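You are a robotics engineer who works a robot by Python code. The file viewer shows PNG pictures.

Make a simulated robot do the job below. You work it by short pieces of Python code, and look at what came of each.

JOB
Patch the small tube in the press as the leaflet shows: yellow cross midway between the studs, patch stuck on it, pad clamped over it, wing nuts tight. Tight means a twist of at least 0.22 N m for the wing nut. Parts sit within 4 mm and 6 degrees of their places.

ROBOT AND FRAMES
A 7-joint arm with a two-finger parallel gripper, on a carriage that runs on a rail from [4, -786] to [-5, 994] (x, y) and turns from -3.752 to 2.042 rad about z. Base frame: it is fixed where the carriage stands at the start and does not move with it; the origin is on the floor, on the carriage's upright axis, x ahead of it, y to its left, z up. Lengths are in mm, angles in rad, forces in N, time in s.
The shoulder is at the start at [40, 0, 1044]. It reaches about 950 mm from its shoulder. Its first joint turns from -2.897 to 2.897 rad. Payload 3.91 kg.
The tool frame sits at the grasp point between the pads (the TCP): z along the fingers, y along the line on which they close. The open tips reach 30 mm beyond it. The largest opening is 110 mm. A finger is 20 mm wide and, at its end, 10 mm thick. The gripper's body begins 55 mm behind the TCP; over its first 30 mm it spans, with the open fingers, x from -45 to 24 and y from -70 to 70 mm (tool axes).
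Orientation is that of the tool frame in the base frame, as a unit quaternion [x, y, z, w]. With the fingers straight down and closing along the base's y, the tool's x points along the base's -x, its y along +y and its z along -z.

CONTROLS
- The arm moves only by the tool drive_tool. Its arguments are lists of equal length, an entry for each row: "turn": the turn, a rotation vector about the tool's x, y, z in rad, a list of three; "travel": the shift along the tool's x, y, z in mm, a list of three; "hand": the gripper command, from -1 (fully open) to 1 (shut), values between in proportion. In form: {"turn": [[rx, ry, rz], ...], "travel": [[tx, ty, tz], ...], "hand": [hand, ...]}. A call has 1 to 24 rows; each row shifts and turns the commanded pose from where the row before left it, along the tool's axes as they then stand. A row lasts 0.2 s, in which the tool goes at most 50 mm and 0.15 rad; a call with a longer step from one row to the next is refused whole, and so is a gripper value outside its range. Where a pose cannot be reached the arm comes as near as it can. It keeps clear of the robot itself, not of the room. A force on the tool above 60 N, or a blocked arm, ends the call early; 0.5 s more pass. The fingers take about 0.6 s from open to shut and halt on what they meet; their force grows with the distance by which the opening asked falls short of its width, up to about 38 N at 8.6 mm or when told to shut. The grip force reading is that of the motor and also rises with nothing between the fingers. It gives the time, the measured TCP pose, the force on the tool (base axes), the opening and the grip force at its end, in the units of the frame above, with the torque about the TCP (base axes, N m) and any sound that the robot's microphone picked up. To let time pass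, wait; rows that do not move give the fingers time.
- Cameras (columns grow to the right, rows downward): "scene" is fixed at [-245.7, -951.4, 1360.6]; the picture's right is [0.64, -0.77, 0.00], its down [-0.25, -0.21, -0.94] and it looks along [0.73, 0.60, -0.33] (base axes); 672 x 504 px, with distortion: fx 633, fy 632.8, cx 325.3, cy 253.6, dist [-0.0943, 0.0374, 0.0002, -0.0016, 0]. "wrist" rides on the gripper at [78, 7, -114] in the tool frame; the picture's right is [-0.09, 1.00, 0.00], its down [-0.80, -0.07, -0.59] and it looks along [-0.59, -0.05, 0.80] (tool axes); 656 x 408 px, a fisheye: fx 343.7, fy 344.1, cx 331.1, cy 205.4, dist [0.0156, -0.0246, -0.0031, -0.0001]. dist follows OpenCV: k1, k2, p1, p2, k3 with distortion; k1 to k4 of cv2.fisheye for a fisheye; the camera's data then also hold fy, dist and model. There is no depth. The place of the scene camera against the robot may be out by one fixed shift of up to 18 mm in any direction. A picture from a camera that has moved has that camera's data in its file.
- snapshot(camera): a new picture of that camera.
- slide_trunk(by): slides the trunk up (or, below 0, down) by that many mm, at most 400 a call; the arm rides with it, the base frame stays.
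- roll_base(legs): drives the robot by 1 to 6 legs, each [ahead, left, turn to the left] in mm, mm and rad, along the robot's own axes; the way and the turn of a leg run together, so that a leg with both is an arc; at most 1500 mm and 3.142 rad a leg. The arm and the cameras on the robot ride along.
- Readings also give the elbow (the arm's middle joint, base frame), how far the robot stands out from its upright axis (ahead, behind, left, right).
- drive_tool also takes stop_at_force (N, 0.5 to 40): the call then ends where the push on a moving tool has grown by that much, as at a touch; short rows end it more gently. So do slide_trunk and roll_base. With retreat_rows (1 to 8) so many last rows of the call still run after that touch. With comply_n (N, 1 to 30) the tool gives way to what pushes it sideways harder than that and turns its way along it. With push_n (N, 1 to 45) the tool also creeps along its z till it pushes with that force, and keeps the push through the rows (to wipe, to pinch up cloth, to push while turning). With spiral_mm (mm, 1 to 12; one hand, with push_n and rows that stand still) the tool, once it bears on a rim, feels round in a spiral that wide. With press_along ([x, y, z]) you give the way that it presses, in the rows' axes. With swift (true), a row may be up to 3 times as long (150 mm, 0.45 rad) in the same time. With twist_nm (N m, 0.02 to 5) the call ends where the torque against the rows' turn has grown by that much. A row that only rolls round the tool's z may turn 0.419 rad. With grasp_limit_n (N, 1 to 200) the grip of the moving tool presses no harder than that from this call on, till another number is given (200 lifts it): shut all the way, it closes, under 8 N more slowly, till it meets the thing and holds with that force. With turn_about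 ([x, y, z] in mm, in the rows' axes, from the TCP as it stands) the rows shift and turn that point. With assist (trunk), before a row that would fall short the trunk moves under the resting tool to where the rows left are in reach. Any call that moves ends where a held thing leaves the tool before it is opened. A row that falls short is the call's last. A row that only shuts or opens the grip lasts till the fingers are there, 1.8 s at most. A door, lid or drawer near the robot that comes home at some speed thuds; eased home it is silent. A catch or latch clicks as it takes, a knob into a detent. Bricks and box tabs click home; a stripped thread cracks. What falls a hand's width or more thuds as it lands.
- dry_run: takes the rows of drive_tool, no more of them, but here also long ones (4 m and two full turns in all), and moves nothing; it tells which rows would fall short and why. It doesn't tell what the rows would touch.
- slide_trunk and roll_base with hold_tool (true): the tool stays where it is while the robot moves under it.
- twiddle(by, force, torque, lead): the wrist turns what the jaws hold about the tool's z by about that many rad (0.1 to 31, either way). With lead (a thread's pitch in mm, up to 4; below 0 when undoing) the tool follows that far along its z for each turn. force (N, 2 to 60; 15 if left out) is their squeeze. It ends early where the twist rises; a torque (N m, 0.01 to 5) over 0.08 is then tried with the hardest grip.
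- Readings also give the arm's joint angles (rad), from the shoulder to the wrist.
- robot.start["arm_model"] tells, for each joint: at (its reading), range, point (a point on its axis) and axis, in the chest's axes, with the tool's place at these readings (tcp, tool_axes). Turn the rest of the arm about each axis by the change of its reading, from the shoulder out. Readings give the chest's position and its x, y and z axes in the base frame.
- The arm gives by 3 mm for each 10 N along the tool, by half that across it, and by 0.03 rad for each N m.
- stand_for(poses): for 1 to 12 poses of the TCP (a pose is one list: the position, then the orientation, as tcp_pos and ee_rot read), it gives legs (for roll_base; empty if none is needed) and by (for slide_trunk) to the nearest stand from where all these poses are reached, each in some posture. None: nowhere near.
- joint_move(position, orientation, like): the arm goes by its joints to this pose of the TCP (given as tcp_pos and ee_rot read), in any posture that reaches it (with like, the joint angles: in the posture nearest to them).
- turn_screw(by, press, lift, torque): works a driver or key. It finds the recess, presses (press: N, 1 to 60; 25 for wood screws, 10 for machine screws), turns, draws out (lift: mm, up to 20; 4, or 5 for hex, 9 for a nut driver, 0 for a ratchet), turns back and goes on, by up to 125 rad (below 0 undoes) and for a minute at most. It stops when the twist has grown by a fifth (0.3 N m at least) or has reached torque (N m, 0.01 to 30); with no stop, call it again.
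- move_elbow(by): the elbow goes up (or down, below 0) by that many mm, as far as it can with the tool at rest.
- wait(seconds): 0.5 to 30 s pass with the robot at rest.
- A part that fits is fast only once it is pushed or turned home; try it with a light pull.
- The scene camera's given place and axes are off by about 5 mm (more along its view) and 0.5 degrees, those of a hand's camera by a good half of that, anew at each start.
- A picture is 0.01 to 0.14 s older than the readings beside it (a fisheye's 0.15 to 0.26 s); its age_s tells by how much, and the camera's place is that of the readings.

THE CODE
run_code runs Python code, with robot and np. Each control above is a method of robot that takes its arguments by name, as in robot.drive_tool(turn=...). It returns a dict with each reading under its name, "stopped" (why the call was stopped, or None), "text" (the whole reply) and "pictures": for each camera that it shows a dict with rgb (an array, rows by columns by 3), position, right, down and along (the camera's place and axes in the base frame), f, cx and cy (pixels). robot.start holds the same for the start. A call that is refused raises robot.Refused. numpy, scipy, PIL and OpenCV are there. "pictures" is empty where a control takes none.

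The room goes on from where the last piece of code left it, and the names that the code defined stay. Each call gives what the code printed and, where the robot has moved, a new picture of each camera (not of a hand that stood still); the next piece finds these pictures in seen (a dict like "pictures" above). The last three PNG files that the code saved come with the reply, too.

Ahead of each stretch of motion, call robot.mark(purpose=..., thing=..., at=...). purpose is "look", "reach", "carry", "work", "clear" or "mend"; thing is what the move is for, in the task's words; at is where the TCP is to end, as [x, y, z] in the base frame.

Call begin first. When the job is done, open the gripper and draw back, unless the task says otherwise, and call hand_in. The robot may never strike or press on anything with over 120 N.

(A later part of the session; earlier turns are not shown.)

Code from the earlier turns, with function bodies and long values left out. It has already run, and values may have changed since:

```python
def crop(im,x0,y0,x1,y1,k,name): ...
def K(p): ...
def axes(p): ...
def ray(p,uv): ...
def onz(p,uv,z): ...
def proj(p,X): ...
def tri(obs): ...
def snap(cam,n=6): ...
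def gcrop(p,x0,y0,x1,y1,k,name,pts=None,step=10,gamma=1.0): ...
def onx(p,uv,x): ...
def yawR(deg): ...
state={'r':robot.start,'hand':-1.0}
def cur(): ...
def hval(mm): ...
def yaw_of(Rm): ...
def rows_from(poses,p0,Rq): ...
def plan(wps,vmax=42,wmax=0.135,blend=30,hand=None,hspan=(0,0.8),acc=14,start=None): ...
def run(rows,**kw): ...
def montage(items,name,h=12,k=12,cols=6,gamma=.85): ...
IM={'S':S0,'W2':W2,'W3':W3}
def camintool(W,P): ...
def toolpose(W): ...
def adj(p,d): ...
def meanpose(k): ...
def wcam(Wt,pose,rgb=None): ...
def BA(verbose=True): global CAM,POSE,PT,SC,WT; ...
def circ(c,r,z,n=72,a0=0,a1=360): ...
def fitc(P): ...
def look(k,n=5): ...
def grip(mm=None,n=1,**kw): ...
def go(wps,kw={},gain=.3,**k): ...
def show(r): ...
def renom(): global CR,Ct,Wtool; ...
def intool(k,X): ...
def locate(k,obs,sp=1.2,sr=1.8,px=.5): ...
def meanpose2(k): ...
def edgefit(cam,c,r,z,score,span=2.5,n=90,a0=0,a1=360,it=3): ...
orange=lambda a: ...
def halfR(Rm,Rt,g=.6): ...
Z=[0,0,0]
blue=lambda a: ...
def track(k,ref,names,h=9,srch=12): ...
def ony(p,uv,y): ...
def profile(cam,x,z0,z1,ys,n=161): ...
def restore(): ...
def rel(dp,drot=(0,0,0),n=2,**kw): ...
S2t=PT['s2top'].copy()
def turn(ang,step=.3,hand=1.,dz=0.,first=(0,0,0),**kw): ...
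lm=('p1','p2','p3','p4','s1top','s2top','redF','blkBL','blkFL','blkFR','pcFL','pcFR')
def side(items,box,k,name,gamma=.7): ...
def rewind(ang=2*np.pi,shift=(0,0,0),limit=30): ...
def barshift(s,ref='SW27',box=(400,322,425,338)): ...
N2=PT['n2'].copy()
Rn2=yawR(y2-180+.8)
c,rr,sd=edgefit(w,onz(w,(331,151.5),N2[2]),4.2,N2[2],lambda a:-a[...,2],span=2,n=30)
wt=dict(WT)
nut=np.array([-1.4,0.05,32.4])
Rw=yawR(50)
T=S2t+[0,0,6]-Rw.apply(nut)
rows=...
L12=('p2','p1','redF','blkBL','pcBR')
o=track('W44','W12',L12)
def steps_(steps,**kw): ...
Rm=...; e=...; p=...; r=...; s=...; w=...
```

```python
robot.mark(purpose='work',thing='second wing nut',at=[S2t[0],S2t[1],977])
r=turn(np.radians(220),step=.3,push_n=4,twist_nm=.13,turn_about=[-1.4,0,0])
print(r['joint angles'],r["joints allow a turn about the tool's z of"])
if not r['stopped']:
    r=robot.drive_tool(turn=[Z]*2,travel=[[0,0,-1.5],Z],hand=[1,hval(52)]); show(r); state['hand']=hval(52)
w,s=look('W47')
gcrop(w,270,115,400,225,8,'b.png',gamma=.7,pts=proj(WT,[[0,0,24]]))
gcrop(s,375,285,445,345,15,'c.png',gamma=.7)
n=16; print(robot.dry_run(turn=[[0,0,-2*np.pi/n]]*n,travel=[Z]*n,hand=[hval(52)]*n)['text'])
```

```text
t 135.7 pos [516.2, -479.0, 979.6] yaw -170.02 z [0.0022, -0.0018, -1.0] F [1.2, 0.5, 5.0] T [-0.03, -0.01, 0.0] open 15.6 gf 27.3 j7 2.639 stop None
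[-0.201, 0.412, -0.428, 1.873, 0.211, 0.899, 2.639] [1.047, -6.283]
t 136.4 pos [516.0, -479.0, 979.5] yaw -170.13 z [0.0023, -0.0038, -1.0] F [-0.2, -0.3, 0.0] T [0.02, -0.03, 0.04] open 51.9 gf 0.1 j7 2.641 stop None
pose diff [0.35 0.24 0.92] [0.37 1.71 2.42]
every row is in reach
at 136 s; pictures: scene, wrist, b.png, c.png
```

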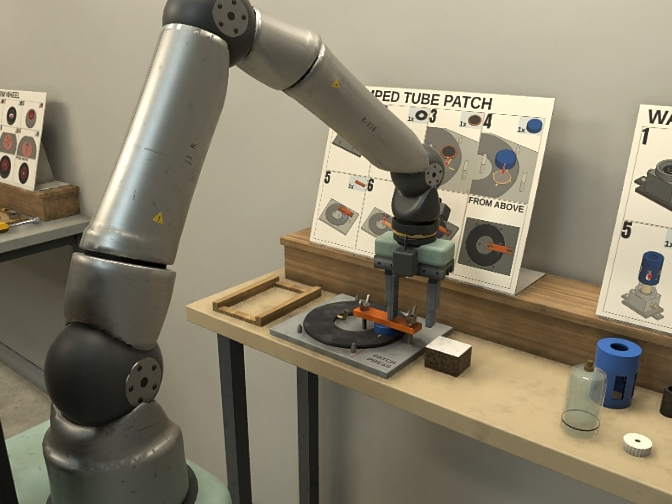

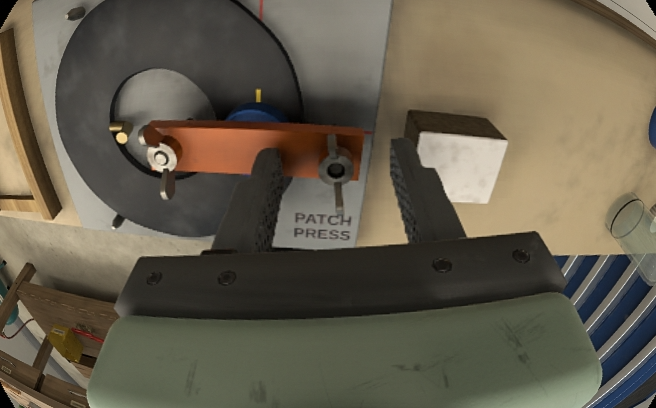

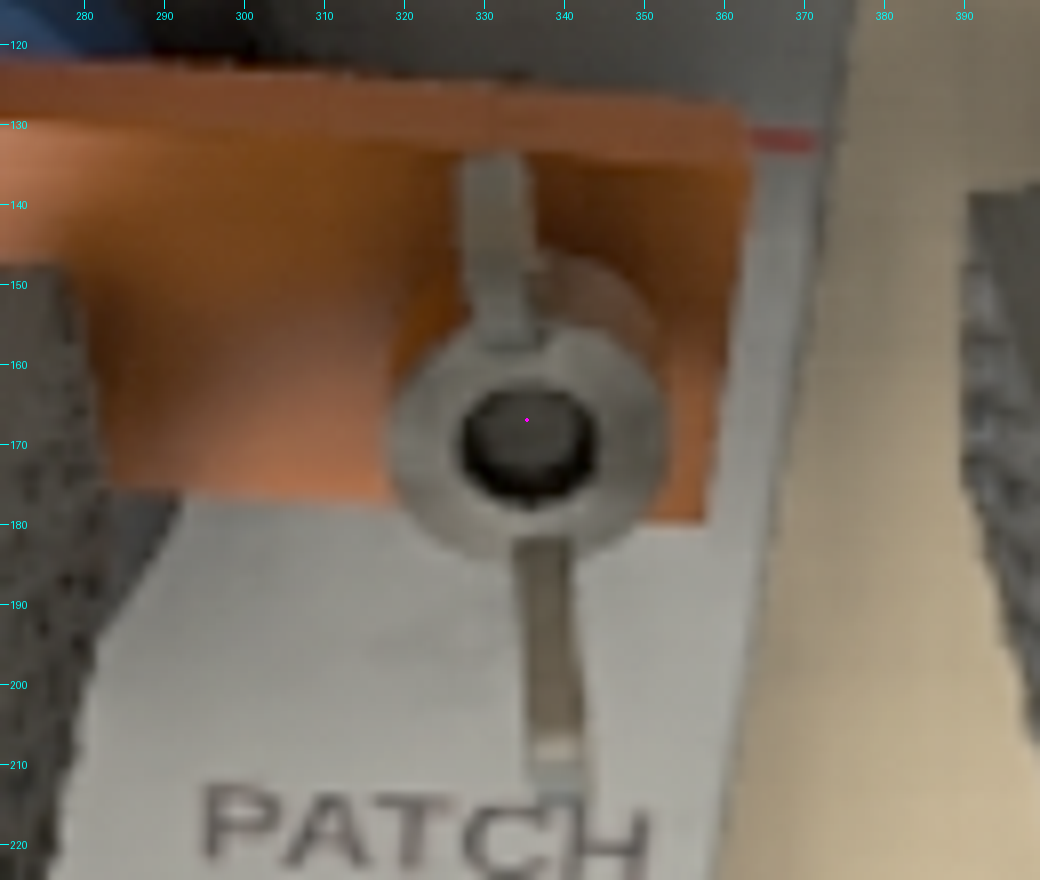

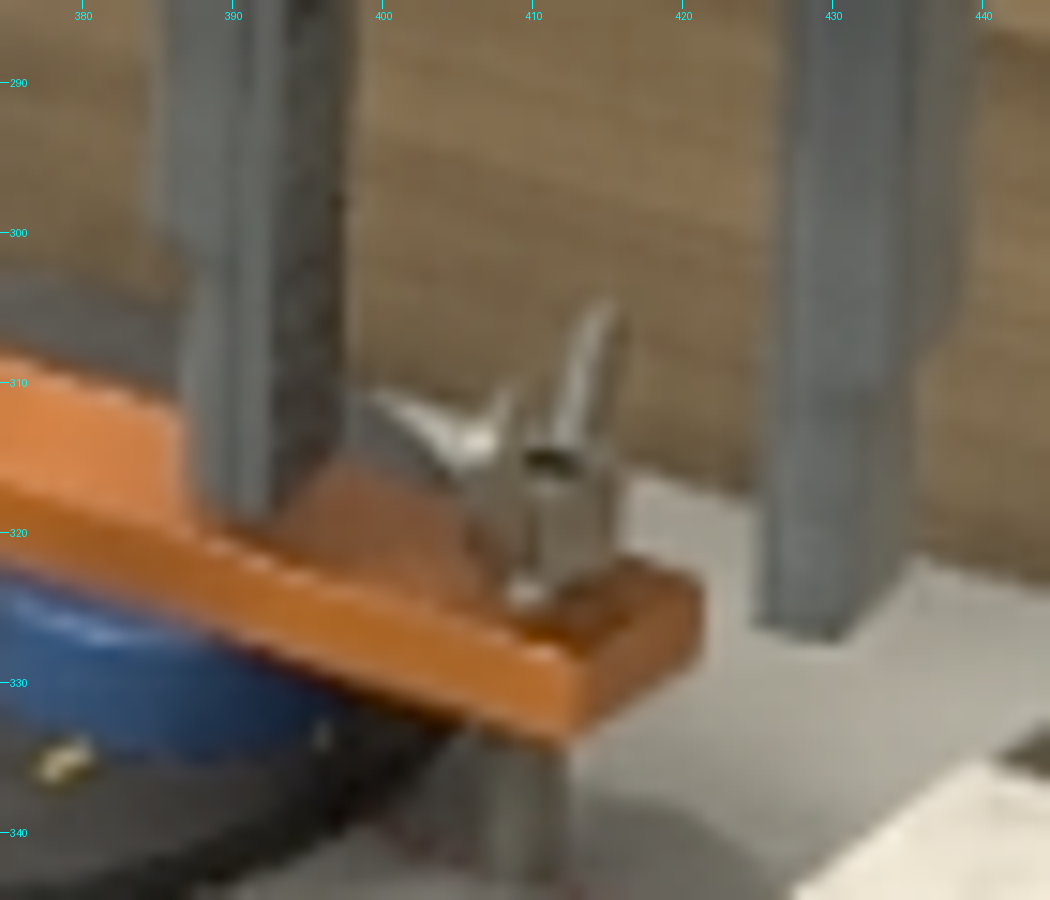

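```python
r=rewind(np.radians(350),shift=(-1.1,0,-.8))
r=turn(2*np.pi,step=.35,dz=1.25,twist_nm=.13)
w,s=look('W48')
gcrop(w,270,115,400,225,6,'a.png',gamma=.7,pts=proj(WT,[[0,0,25]]))
if not r['stopped'] and np.linalg.norm(r['wrist_force'])<8:
    r=rewind()
    r=turn(2*np.pi,step=.35,dz=1.25,twist_nm=.13)
    if not r['stopped']: r=grip(52)
w,s=look('W49')
gcrop(w,130,110,400,225,5,'b.png',gamma=.7,pts=proj(WT,[[0,0,25]]))
side([IM['SW47'],s],(335,290,445,342),11,'c.png')
```

```text
t 141.5 pos [515.3, -479.2, 980.8] yaw -179.77 z [-0.006, 0.002, -1.0] F [-1.2, 0.1, 0.6] T [0.02, 0.0, -0.01] open 15.5 gf 29.5 j7 -2.906 stop None
t 145.5 pos [515.1, -479.0, 979.9] yaw 179.89 z [-0.002, 0.002, -1.0] F [-2.0, -0.5, 1.5] T [0.0, 0.03, 0.02] open 14.9 gf 27.7 j7 2.782 stop None
pose diff [ 1.33 -0.01 -0.41] [ 0.54 -1.81  1.02]
t 146.1 pos [515.9, -478.9, 979.0] yaw 179.77 z [-0.002, 0.002, -1.0] F [-0.5, -0.1, 0.0] T [0.0, -0.01, 0.0] open 51.9 gf 0.0 j7 2.786 stop None
   {'mean force': [-0.81, -0.31, 0.88]}
t 151.1 pos [515.7, -479.4, 979.2] yaw -179.89 z [0.0, -0.004, -1.0] F [-0.7, -0.8, 0.2] T [-0.01, -0.03, -0.01] open 15.0 gf 26.5 j7 -2.889 stop None
t 155.2 pos [515.7, -479.9, 977.2] yaw 179.89 z [0.002, -0.002, -1.0] F [1.8, -1.9, 0.0] T [-0.02, 0.02, 0.05] open 15.0 gf 26.2 j7 2.789 stop None
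t 155.7 pos [515.5, -479.4, 977.2] yaw -180.00 z [0.002, 0.0, -1.0] F [0.1, 0.0, 0.2] T [0.01, 0.02, 0.01] open 51.7 gf 0.0 j7 2.784 stop None
   {'mean force': [0.61, -0.71, -0.36]}
pose diff [-0.11  0.73  1.31] [-2.87  0.48  3.49]
at 156 s; pictures: scene, wrist, a.png, b.png, c.png
```

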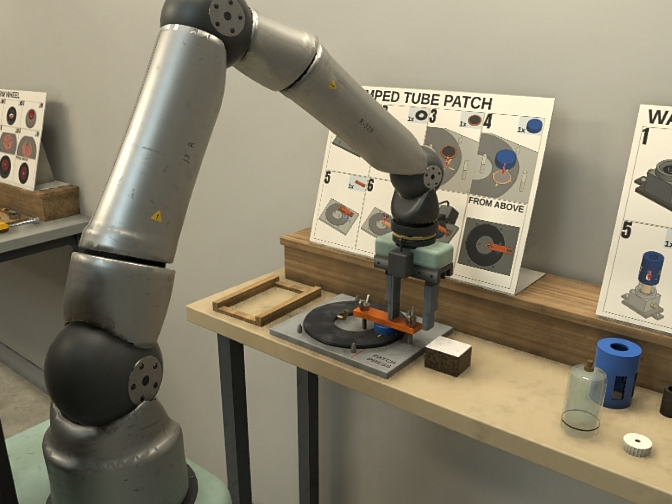

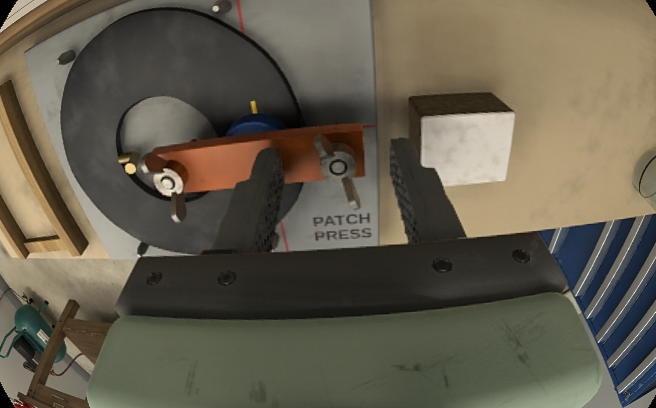

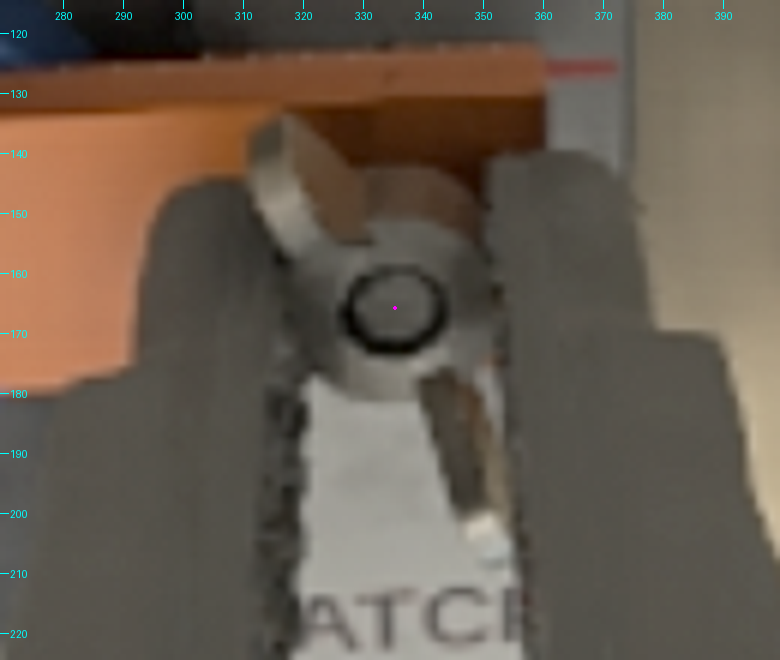

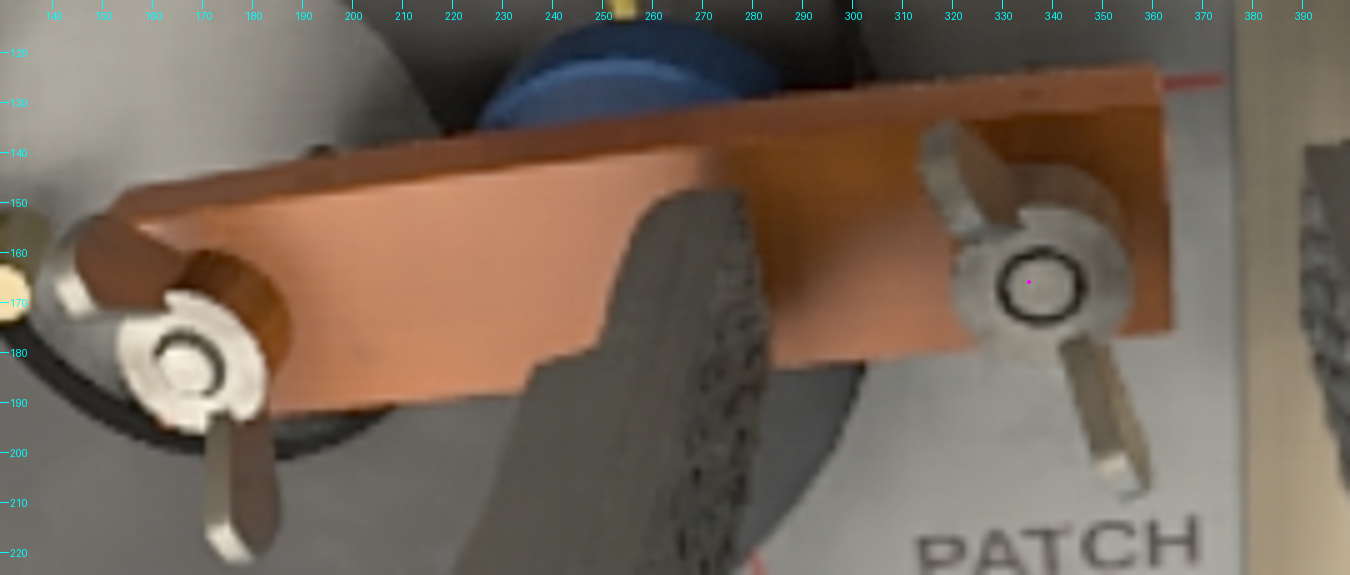

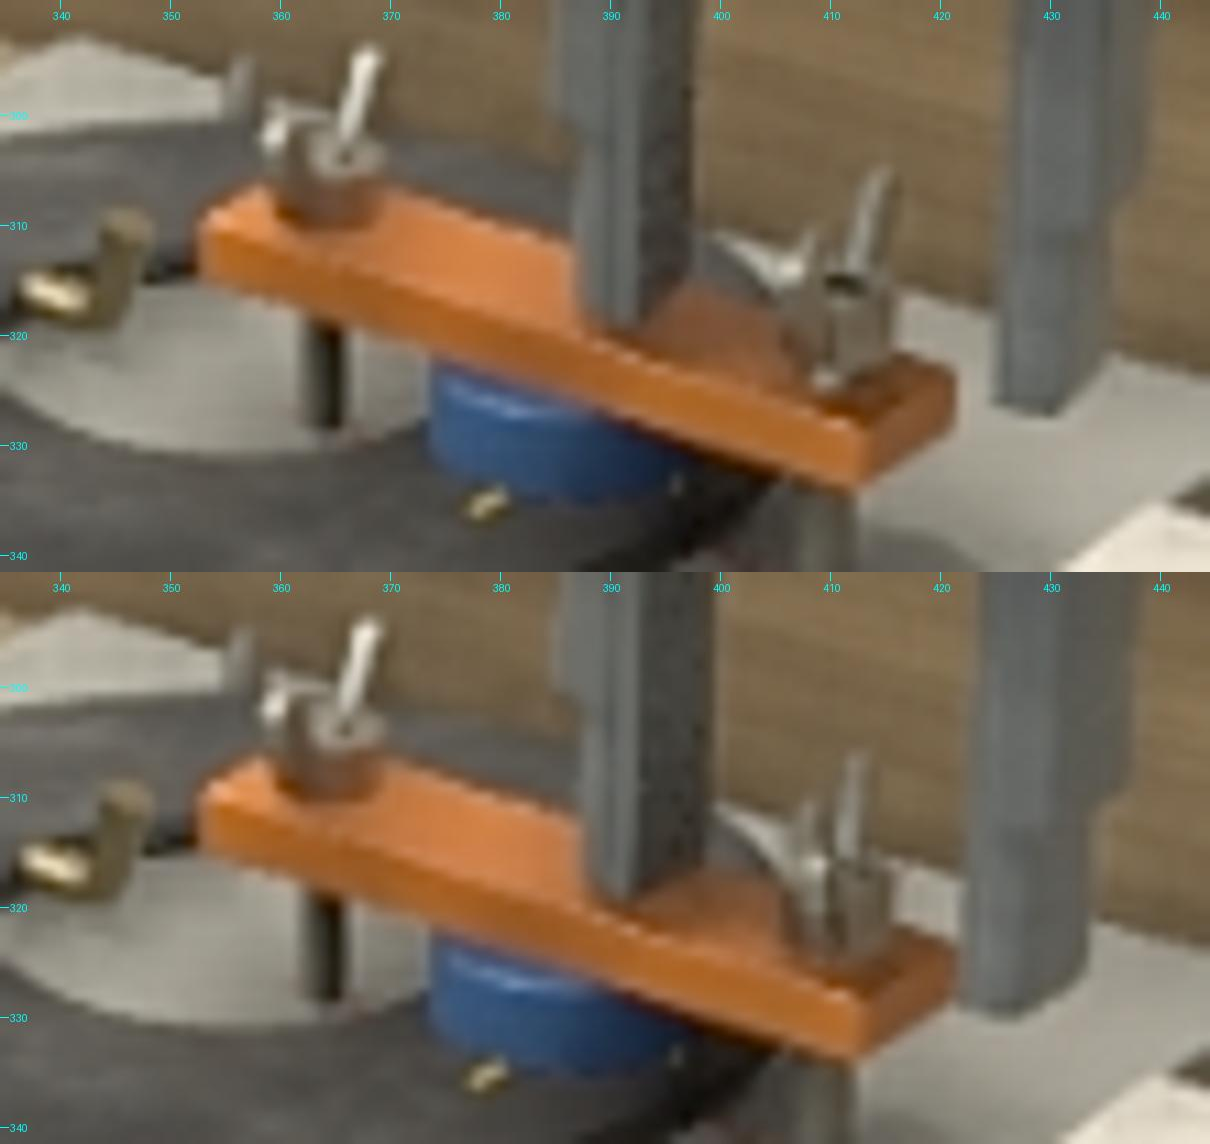

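```python
r=rewind(shift=(0,.4,-.3))
r=turn(2*np.pi,step=.3,dz=1.15,twist_nm=.13)
if not r['stopped']: r=grip(52)
w,s=look('W50')
gcrop(w,130,110,400,225,5,'b.png',gamma=.7,pts=proj(WT,[[0,0,25]]))
side([IM['SW49'],s],(335,290,445,342),11,'c.png')
print(barshift(s,'SW49',(346,306,372,322)),barshift(s,'SW49',(398,326,420,338)))
```

```text
t 160.7 pos [515.6, -479.9, 978.0] yaw -179.89 z [-0.004, -0.0, -1.0] F [0.6, 1.0, 0.3] T [-0.01, 0.02, 0.0] open 15.0 gf 25.4 j7 -2.901 stop None
t 165.3 pos [516.1, -480.0, 977.2] yaw -179.89 z [0.002, 0.0, -1.0] F [1.3, -0.3, -0.2] T [-0.02, 0.02, 0.0] open 14.9 gf 25.7 j7 2.768 stop None
t 165.9 pos [516.1, -479.9, 977.2] yaw -179.89 z [0.002, 0.0, -1.0] F [-0.3, 0.4, -0.3] T [0.01, -0.01, -0.01] open 51.9 gf 0.1 j7 2.768 stop None
   {'mean force': [-0.16, -0.27, -0.04]}
pose diff [-1.01  0.34 -1.26] [0.17 0.53 1.87]
(0.999, array([-0.02, -0.09], dtype=float32)) (0.995, array([ 0.18, -0.08], dtype=float32))
at 166 s; pictures: scene, wrist, b.png, c.png
```

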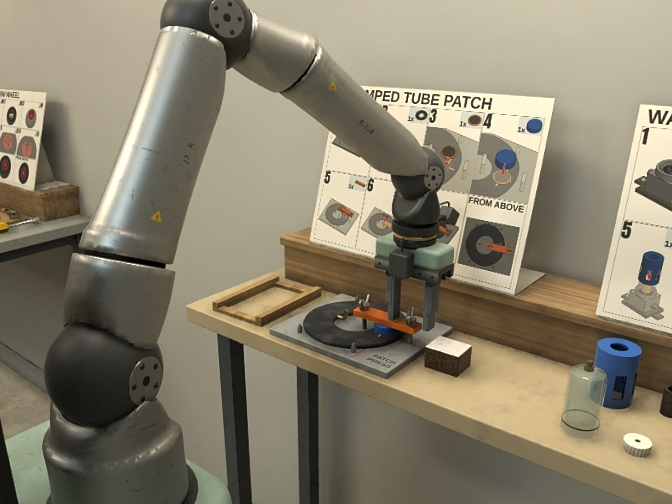

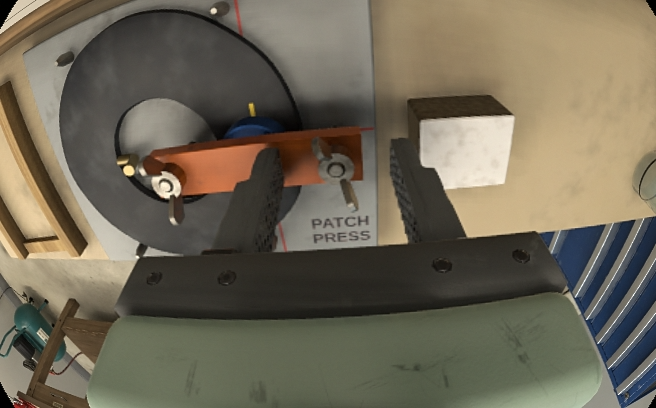

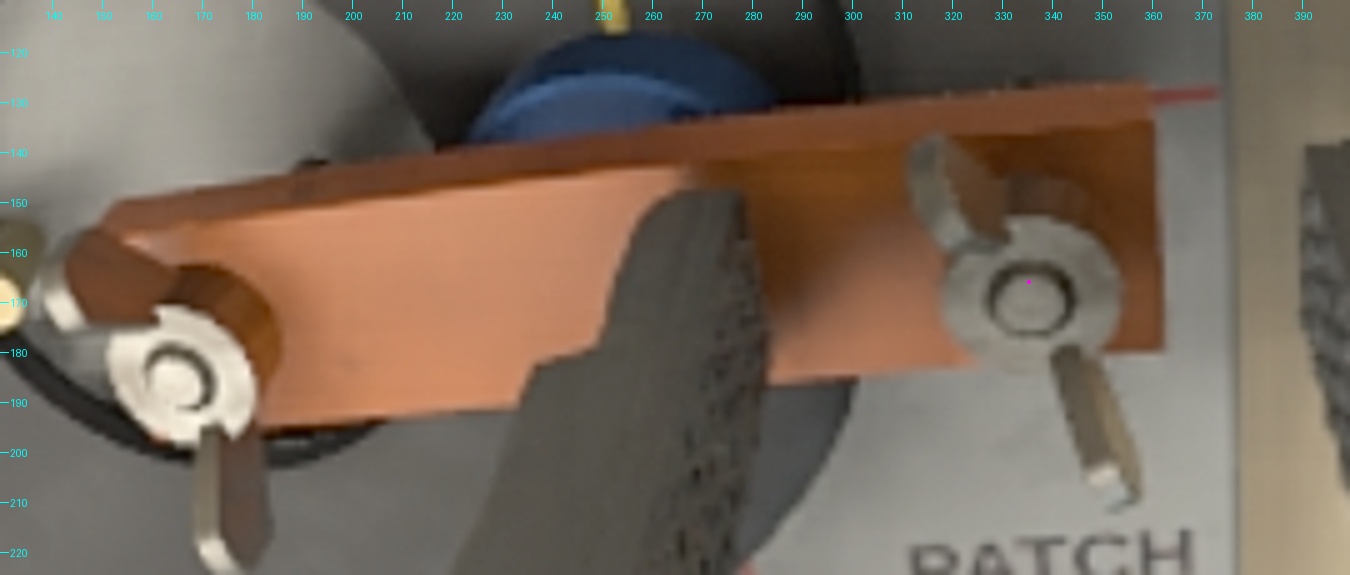

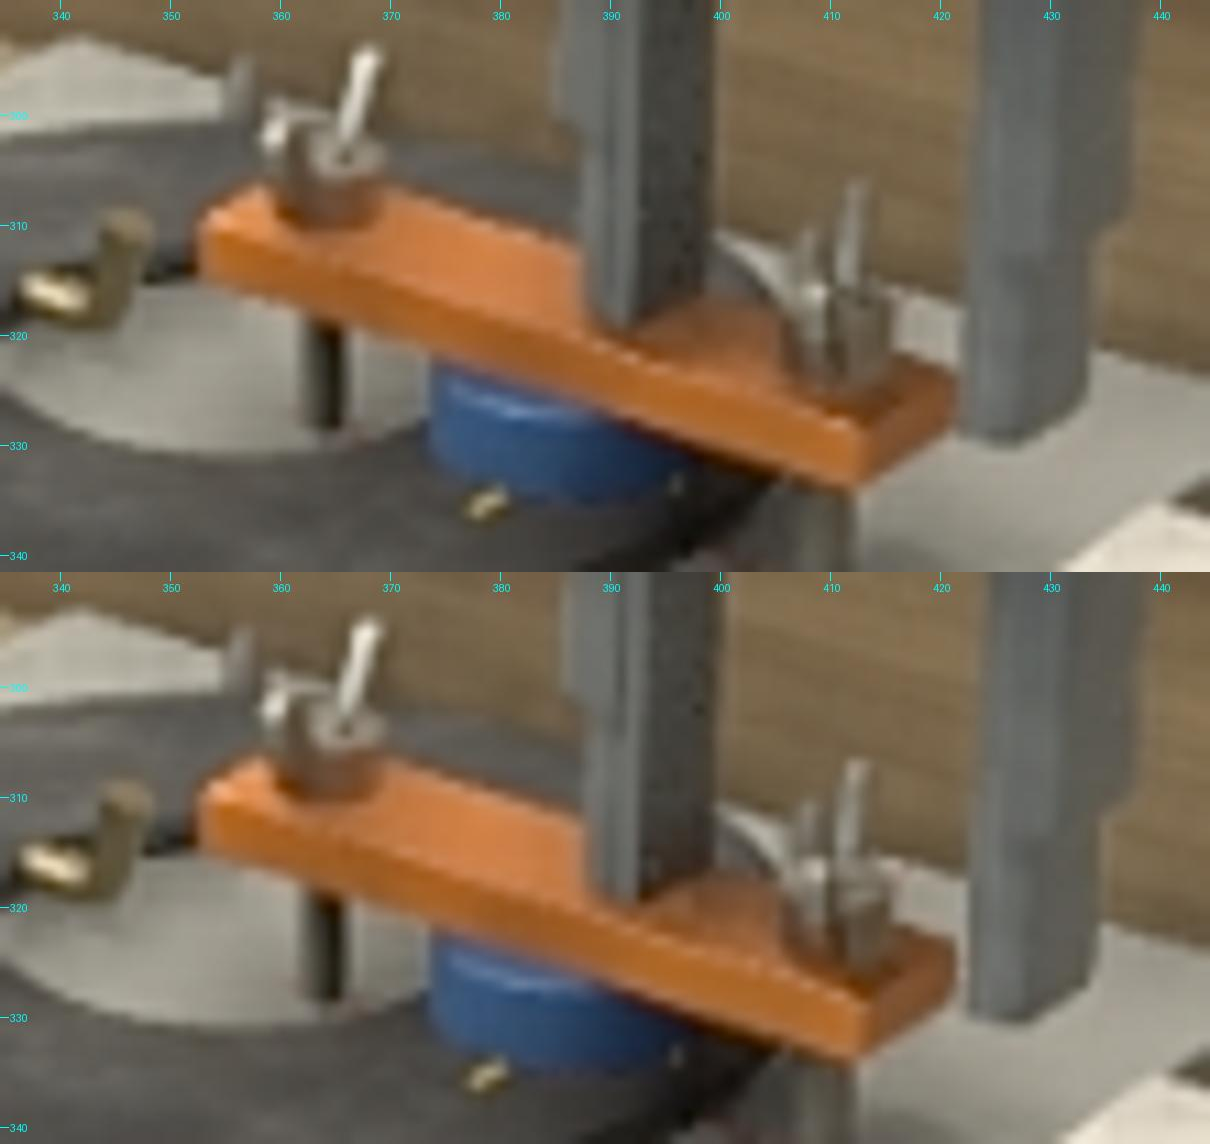

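```python
r=rewind(shift=(-.3,0,-1.0),limit=200)
r=turn(2*np.pi,step=.27,dz=1.0,twist_nm=.12)
print(r['text'])
w,s=look('W51')
gcrop(w,270,115,400,225,7,'b.png',gamma=.7,pts=proj(WT,[[0,0,25]]))
side([IM['SW50'],s],(335,290,445,342),11,'c.png')
print(barshift(s,'SW49',(346,306,372,322)),barshift(s,'SW49',(398,326,420,338)))
```

```text
t 170.4 pos [514.4, -478.7, 977.5] yaw 180.00 z [0.002, -0.002, -1.0] F [0.1, 1.3, -0.4] T [0.08, 0.02, -0.01] open 14.8 gf 37.3 j7 -2.894 stop None
t 173.0 pos [516.4, -476.9, 975.6] yaw 64.27 z [-0.0004, 0.0045, -1.0] F [0.7, 0.3, -1.1] T [0.0, 0.02, -0.09] open 14.8 gf 38.1 j7 -1.114 stop stopped in row 9: the torque grew by the amount asked; the commanded pose is now the measured one
   {'stopped in row 9': 'the torque grew by the amount asked; the commanded pose is now the measured one'}
t: 173.0
tcp_pos: [516.4, -476.9, 975.6]
ee_rot: [-0.532, 0.847, 0.002, 0.001]
wrist_force: [0.7, 0.3, -1.1]
wrist_torque: [0.0, 0.02, -0.09]
opening: 14.8
gripper_force: 38.1
joint angles: [0.449, 0.41, 0.372, 1.876, -0.182, 0.888, -1.114]
elbow: [211.8, -479.6, 1381.0]
joints allow a turn about the tool's z of: [5.236, -2.618]
trunk travel left (down, up): [-490.0, 100.0]
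robot x, y, heading: [-2.6, -407.8, 0.005]
stands out: [575.0, 209.0, 1614.0, 588.0]
chest position: [1.1, -408.9, 1045.0]
chest axes: [[1.0, -0.0001, 0.0], [0.0001, 1.0, -0.0001], [0.0, 0.0001, 1.0]]
stopped in row 9: the torque grew by the amount asked; the commanded pose is now the measured one
pose diff [-0.23 -1.09 -0.29] [ 0.59 -0.9   1.88]
(0.989, array([ 0.23, -0.46], dtype=float32)) (0.967, array([-0.02,  0.43], dtype=float32))
at 173 s; pictures: scene, wrist, b.png, c.png
```

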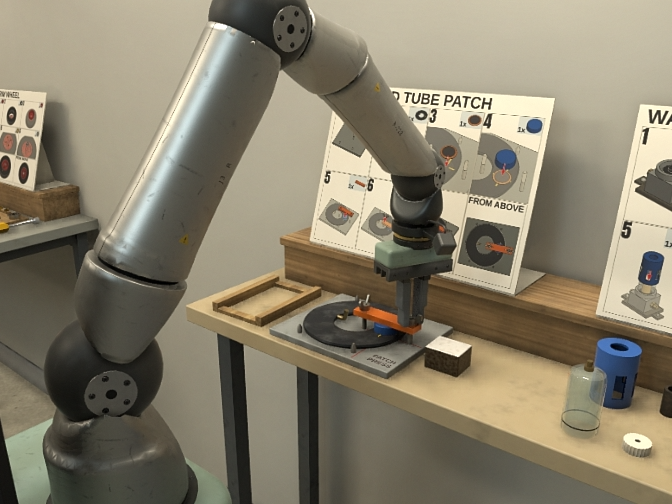

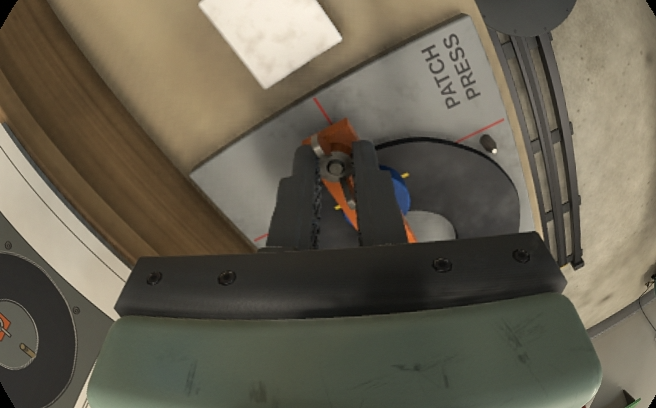

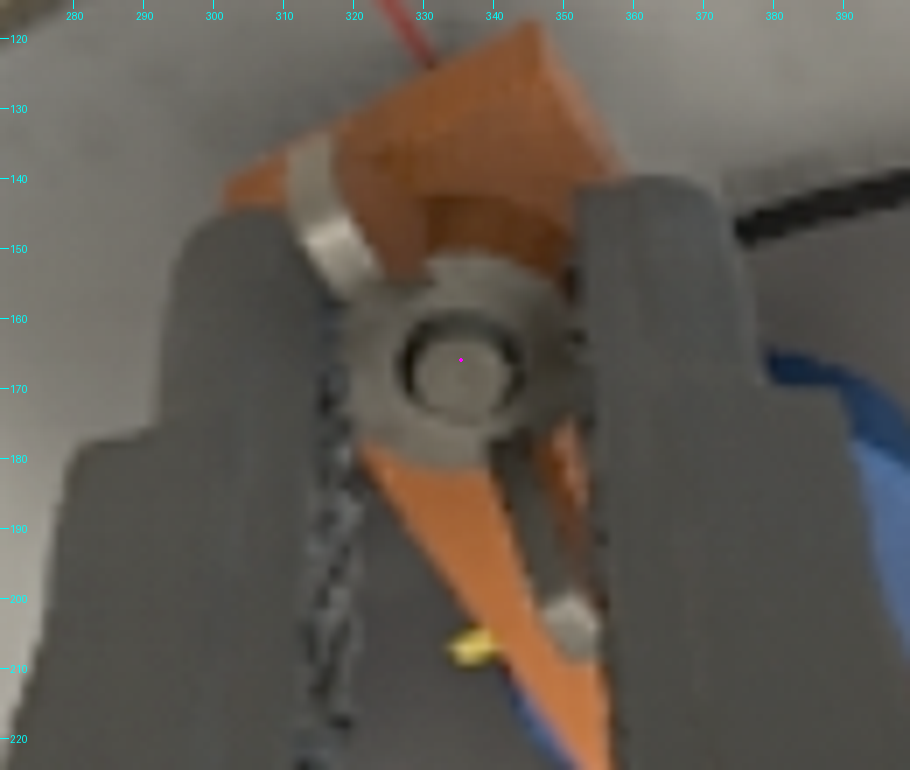

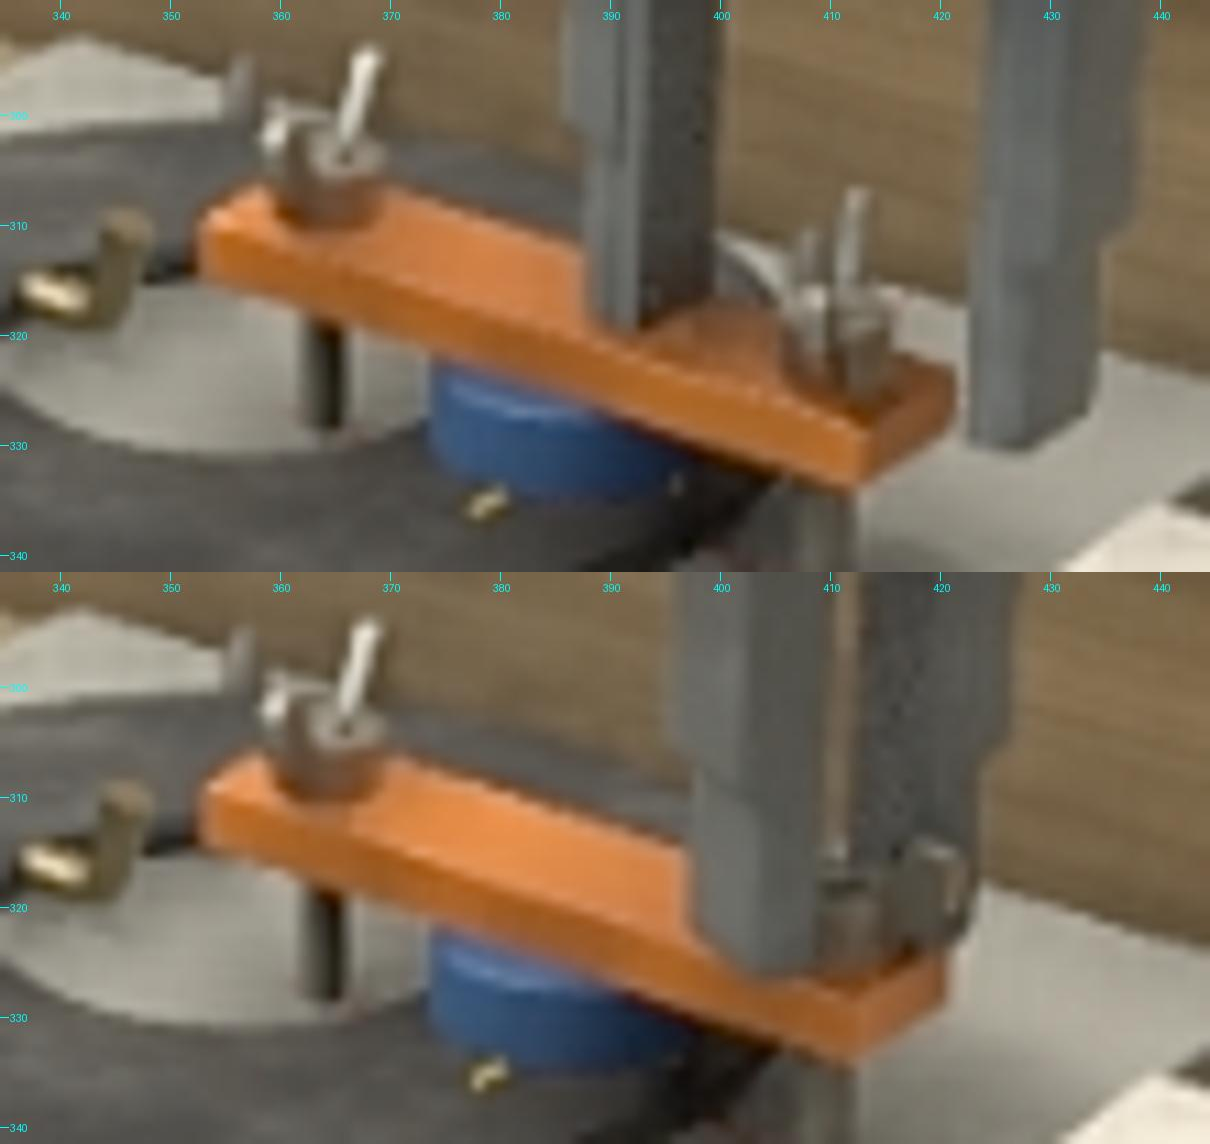

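```python
def tq():
    return np.mean([robot.snapshot(camera='wrist')['wrist_torque'][2] for _ in range(4)])
r=turn(.12,step=.04,twist_nm=.45)
try: print('snap',[robot.snapshot(camera='wrist').get('wrist_torque') for _ in range(3)])
except Exception as ex: print(ex)
w,s=look('W52')
gcrop(w,270,115,400,225,7,'b.png',gamma=.7,pts=proj(WT,[[0,0,25]]))
```

```text
t 174.3 pos [516.5, -477.0, 975.5] yaw 57.64 z [-0.0011, 0.0062, -1.0] F [-0.1, -0.4, -3.3] T [-0.01, -0.04, 0.0] open 14.8 gf 38.0 j7 -1.011 stop None
snap [None, None, None]
pose diff [ 0.74 -1.88  0.35] [-2.3  -0.23  4.7 ]
at 174 s; pictures: scene, wrist, b.png
```

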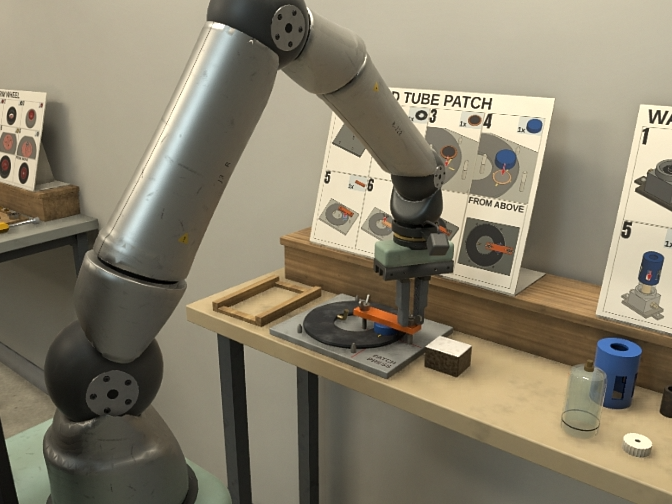

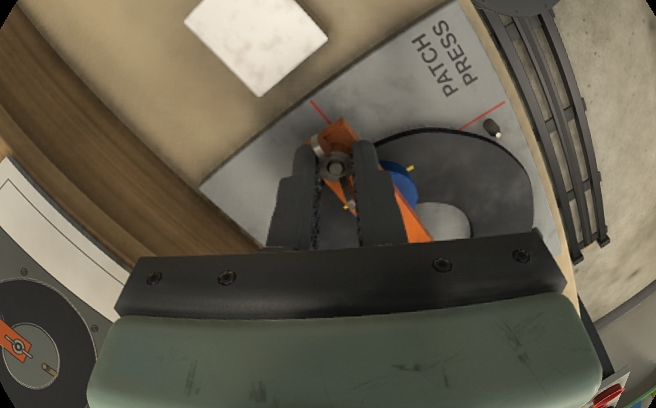

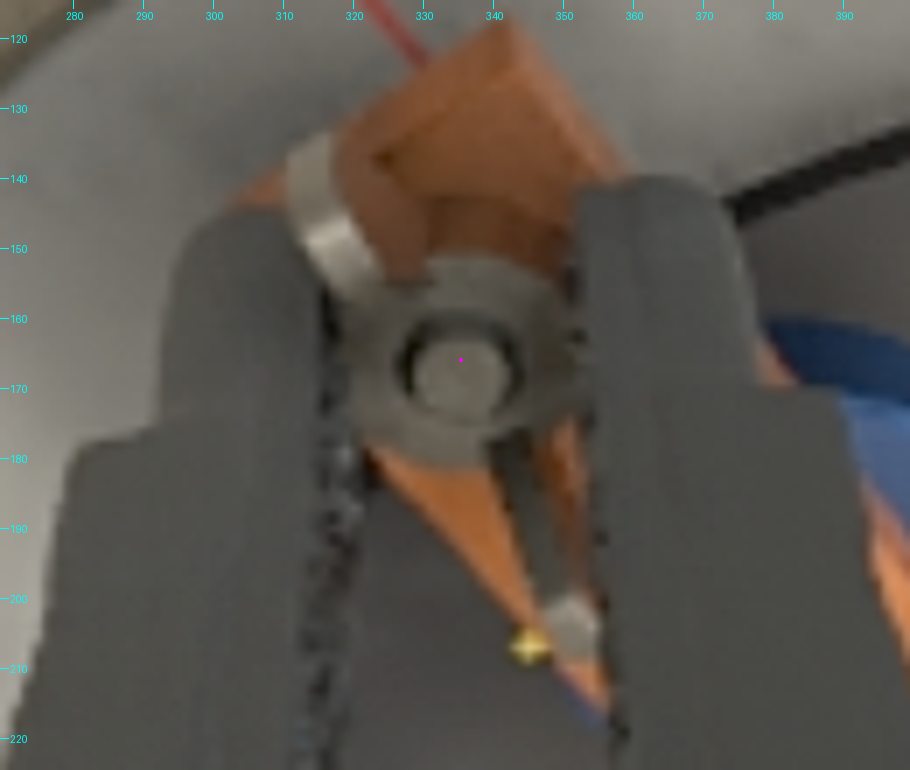

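```python
r=turn(1.68,step=.0701,dz=.27,first=(0,0,.7),twist_nm=.30)
print(r['text'])
w,s=look('W53')
gcrop(w,270,115,400,225,7,'b.png',gamma=.7,pts=proj(WT,[[0,0,25]]))
side([IM['SW50'],s],(335,290,445,342),11,'c.png')
print(barshift(s,'SW51',(346,306,372,322)),barshift(s,'SW51',(398,326,420,338)))
```

```text
t 180.7 pos [516.4, -479.4, 975.7] yaw -38.64 z [0.0032, 0.0031, -1.0] F [0.1, -4.8, -0.6] T [-0.19, -0.07, 0.09] open 14.8 gf 38.2 j7 0.52 stop None
t: 180.7
tcp_pos: [516.4, -479.4, 975.7]
ee_rot: [0.331, 0.944, 0.002, 0.001]
wrist_force: [0.1, -4.8, -0.6]
wrist_torque: [-0.19, -0.07, 0.09]
opening: 14.8
gripper_force: 38.2
joint angles: [0.14, 0.387, -0.012, 1.878, 0.007, 0.873, 0.52]
elbow: [217.3, -434.9, 1384.5]
joints allow a turn about the tool's z of: [3.316, -4.363]
trunk travel left (down, up): [-490.0, 100.0]
robot x, y, heading: [-2.5, -407.8, 0.005]
stands out: [568.0, 209.0, 1614.0, 588.0]
chest position: [1.1, -409.4, 1045.1]
chest axes: [[1.0, -0.0001, 0.0], [0.0001, 1.0, 0.0004], [0.0, -0.0004, 1.0]]
pose diff [ 0.33 -2.13 -0.05] [-0.81  1.12 -0.71]
(0.996, array([-0.19, -0.33], dtype=float32)) (0.799, array([1.57, 1.18], dtype=float32))
at 181 s; pictures: scene, wrist, b.png, c.png
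```

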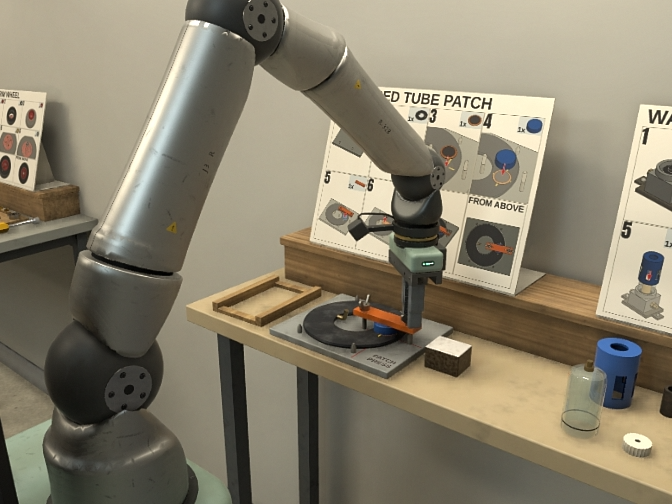

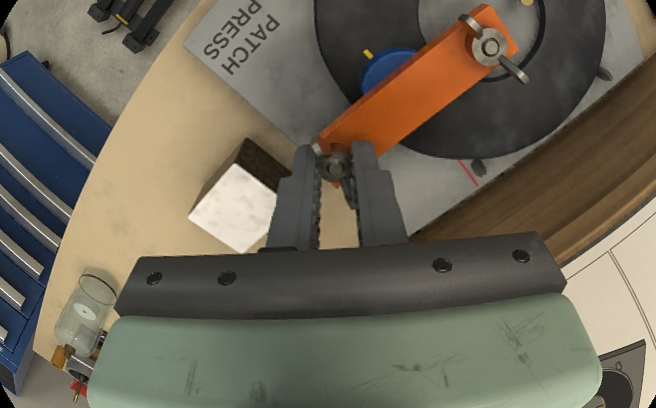

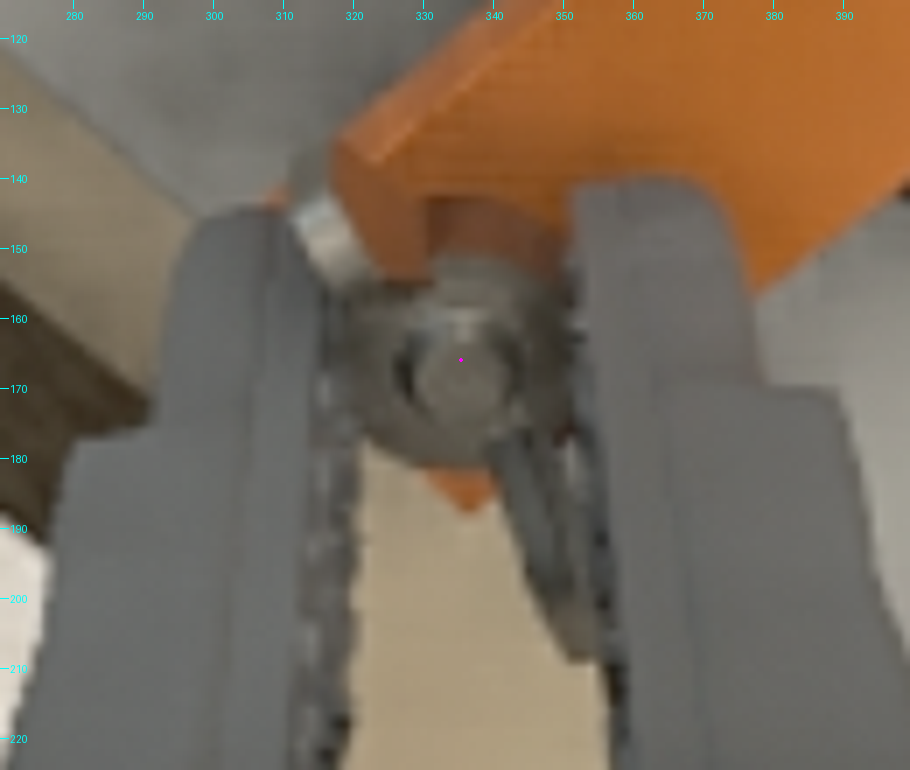

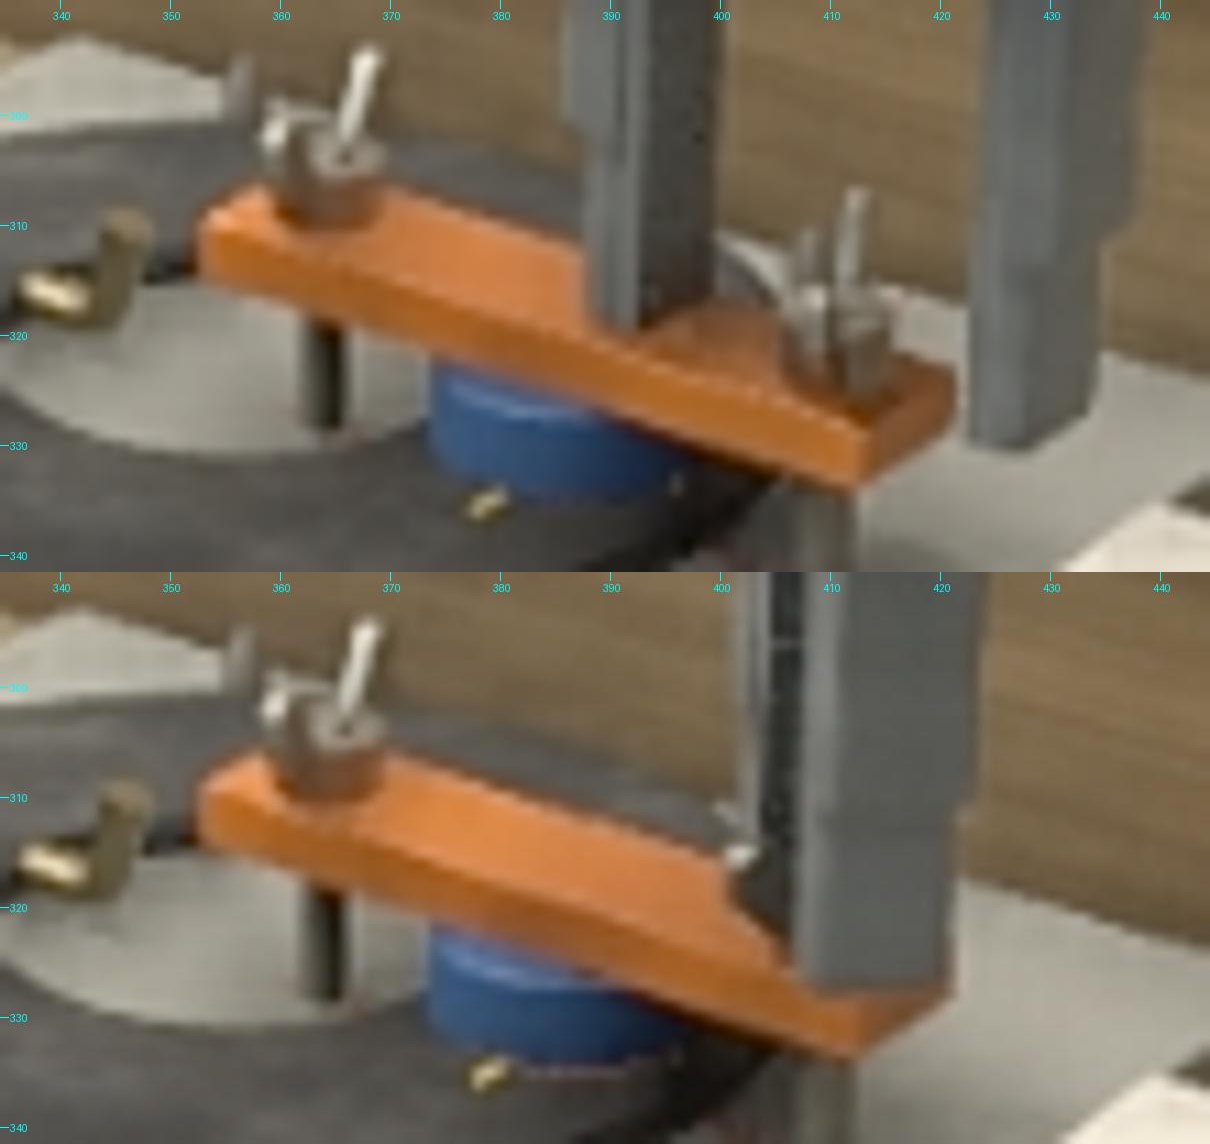

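```python
sh=cur()[1].inv().apply([0,-.6,0])
r=turn(.84,step=.0701,dz=.14,first=sh,twist_nm=.21)
w,s=look('W54')
gcrop(w,270,115,400,225,7,'b.png',gamma=.7,pts=proj(WT,[[0,0,25]]))
side([IM['SW53'],s],(335,290,445,342),11,'c.png')
print(barshift(s,'SW53',(346,306,372,322)))
```

```text
t 184.2 pos [515.2, -480.6, 976.1] yaw -86.11 z [0.0001, -0.0028, -1.0] F [0.3, -4.4, 0.2] T [-0.03, 0.04, 0.25] open 14.9 gf 38.3 j7 1.278 stop None
pose diff [ 0.51 -0.28  0.97] [ 0.09 -0.64  1.69]
(0.997, array([0.04, 0.05], dtype=float32))
at 184 s; pictures: scene, wrist, b.png, c.png
```

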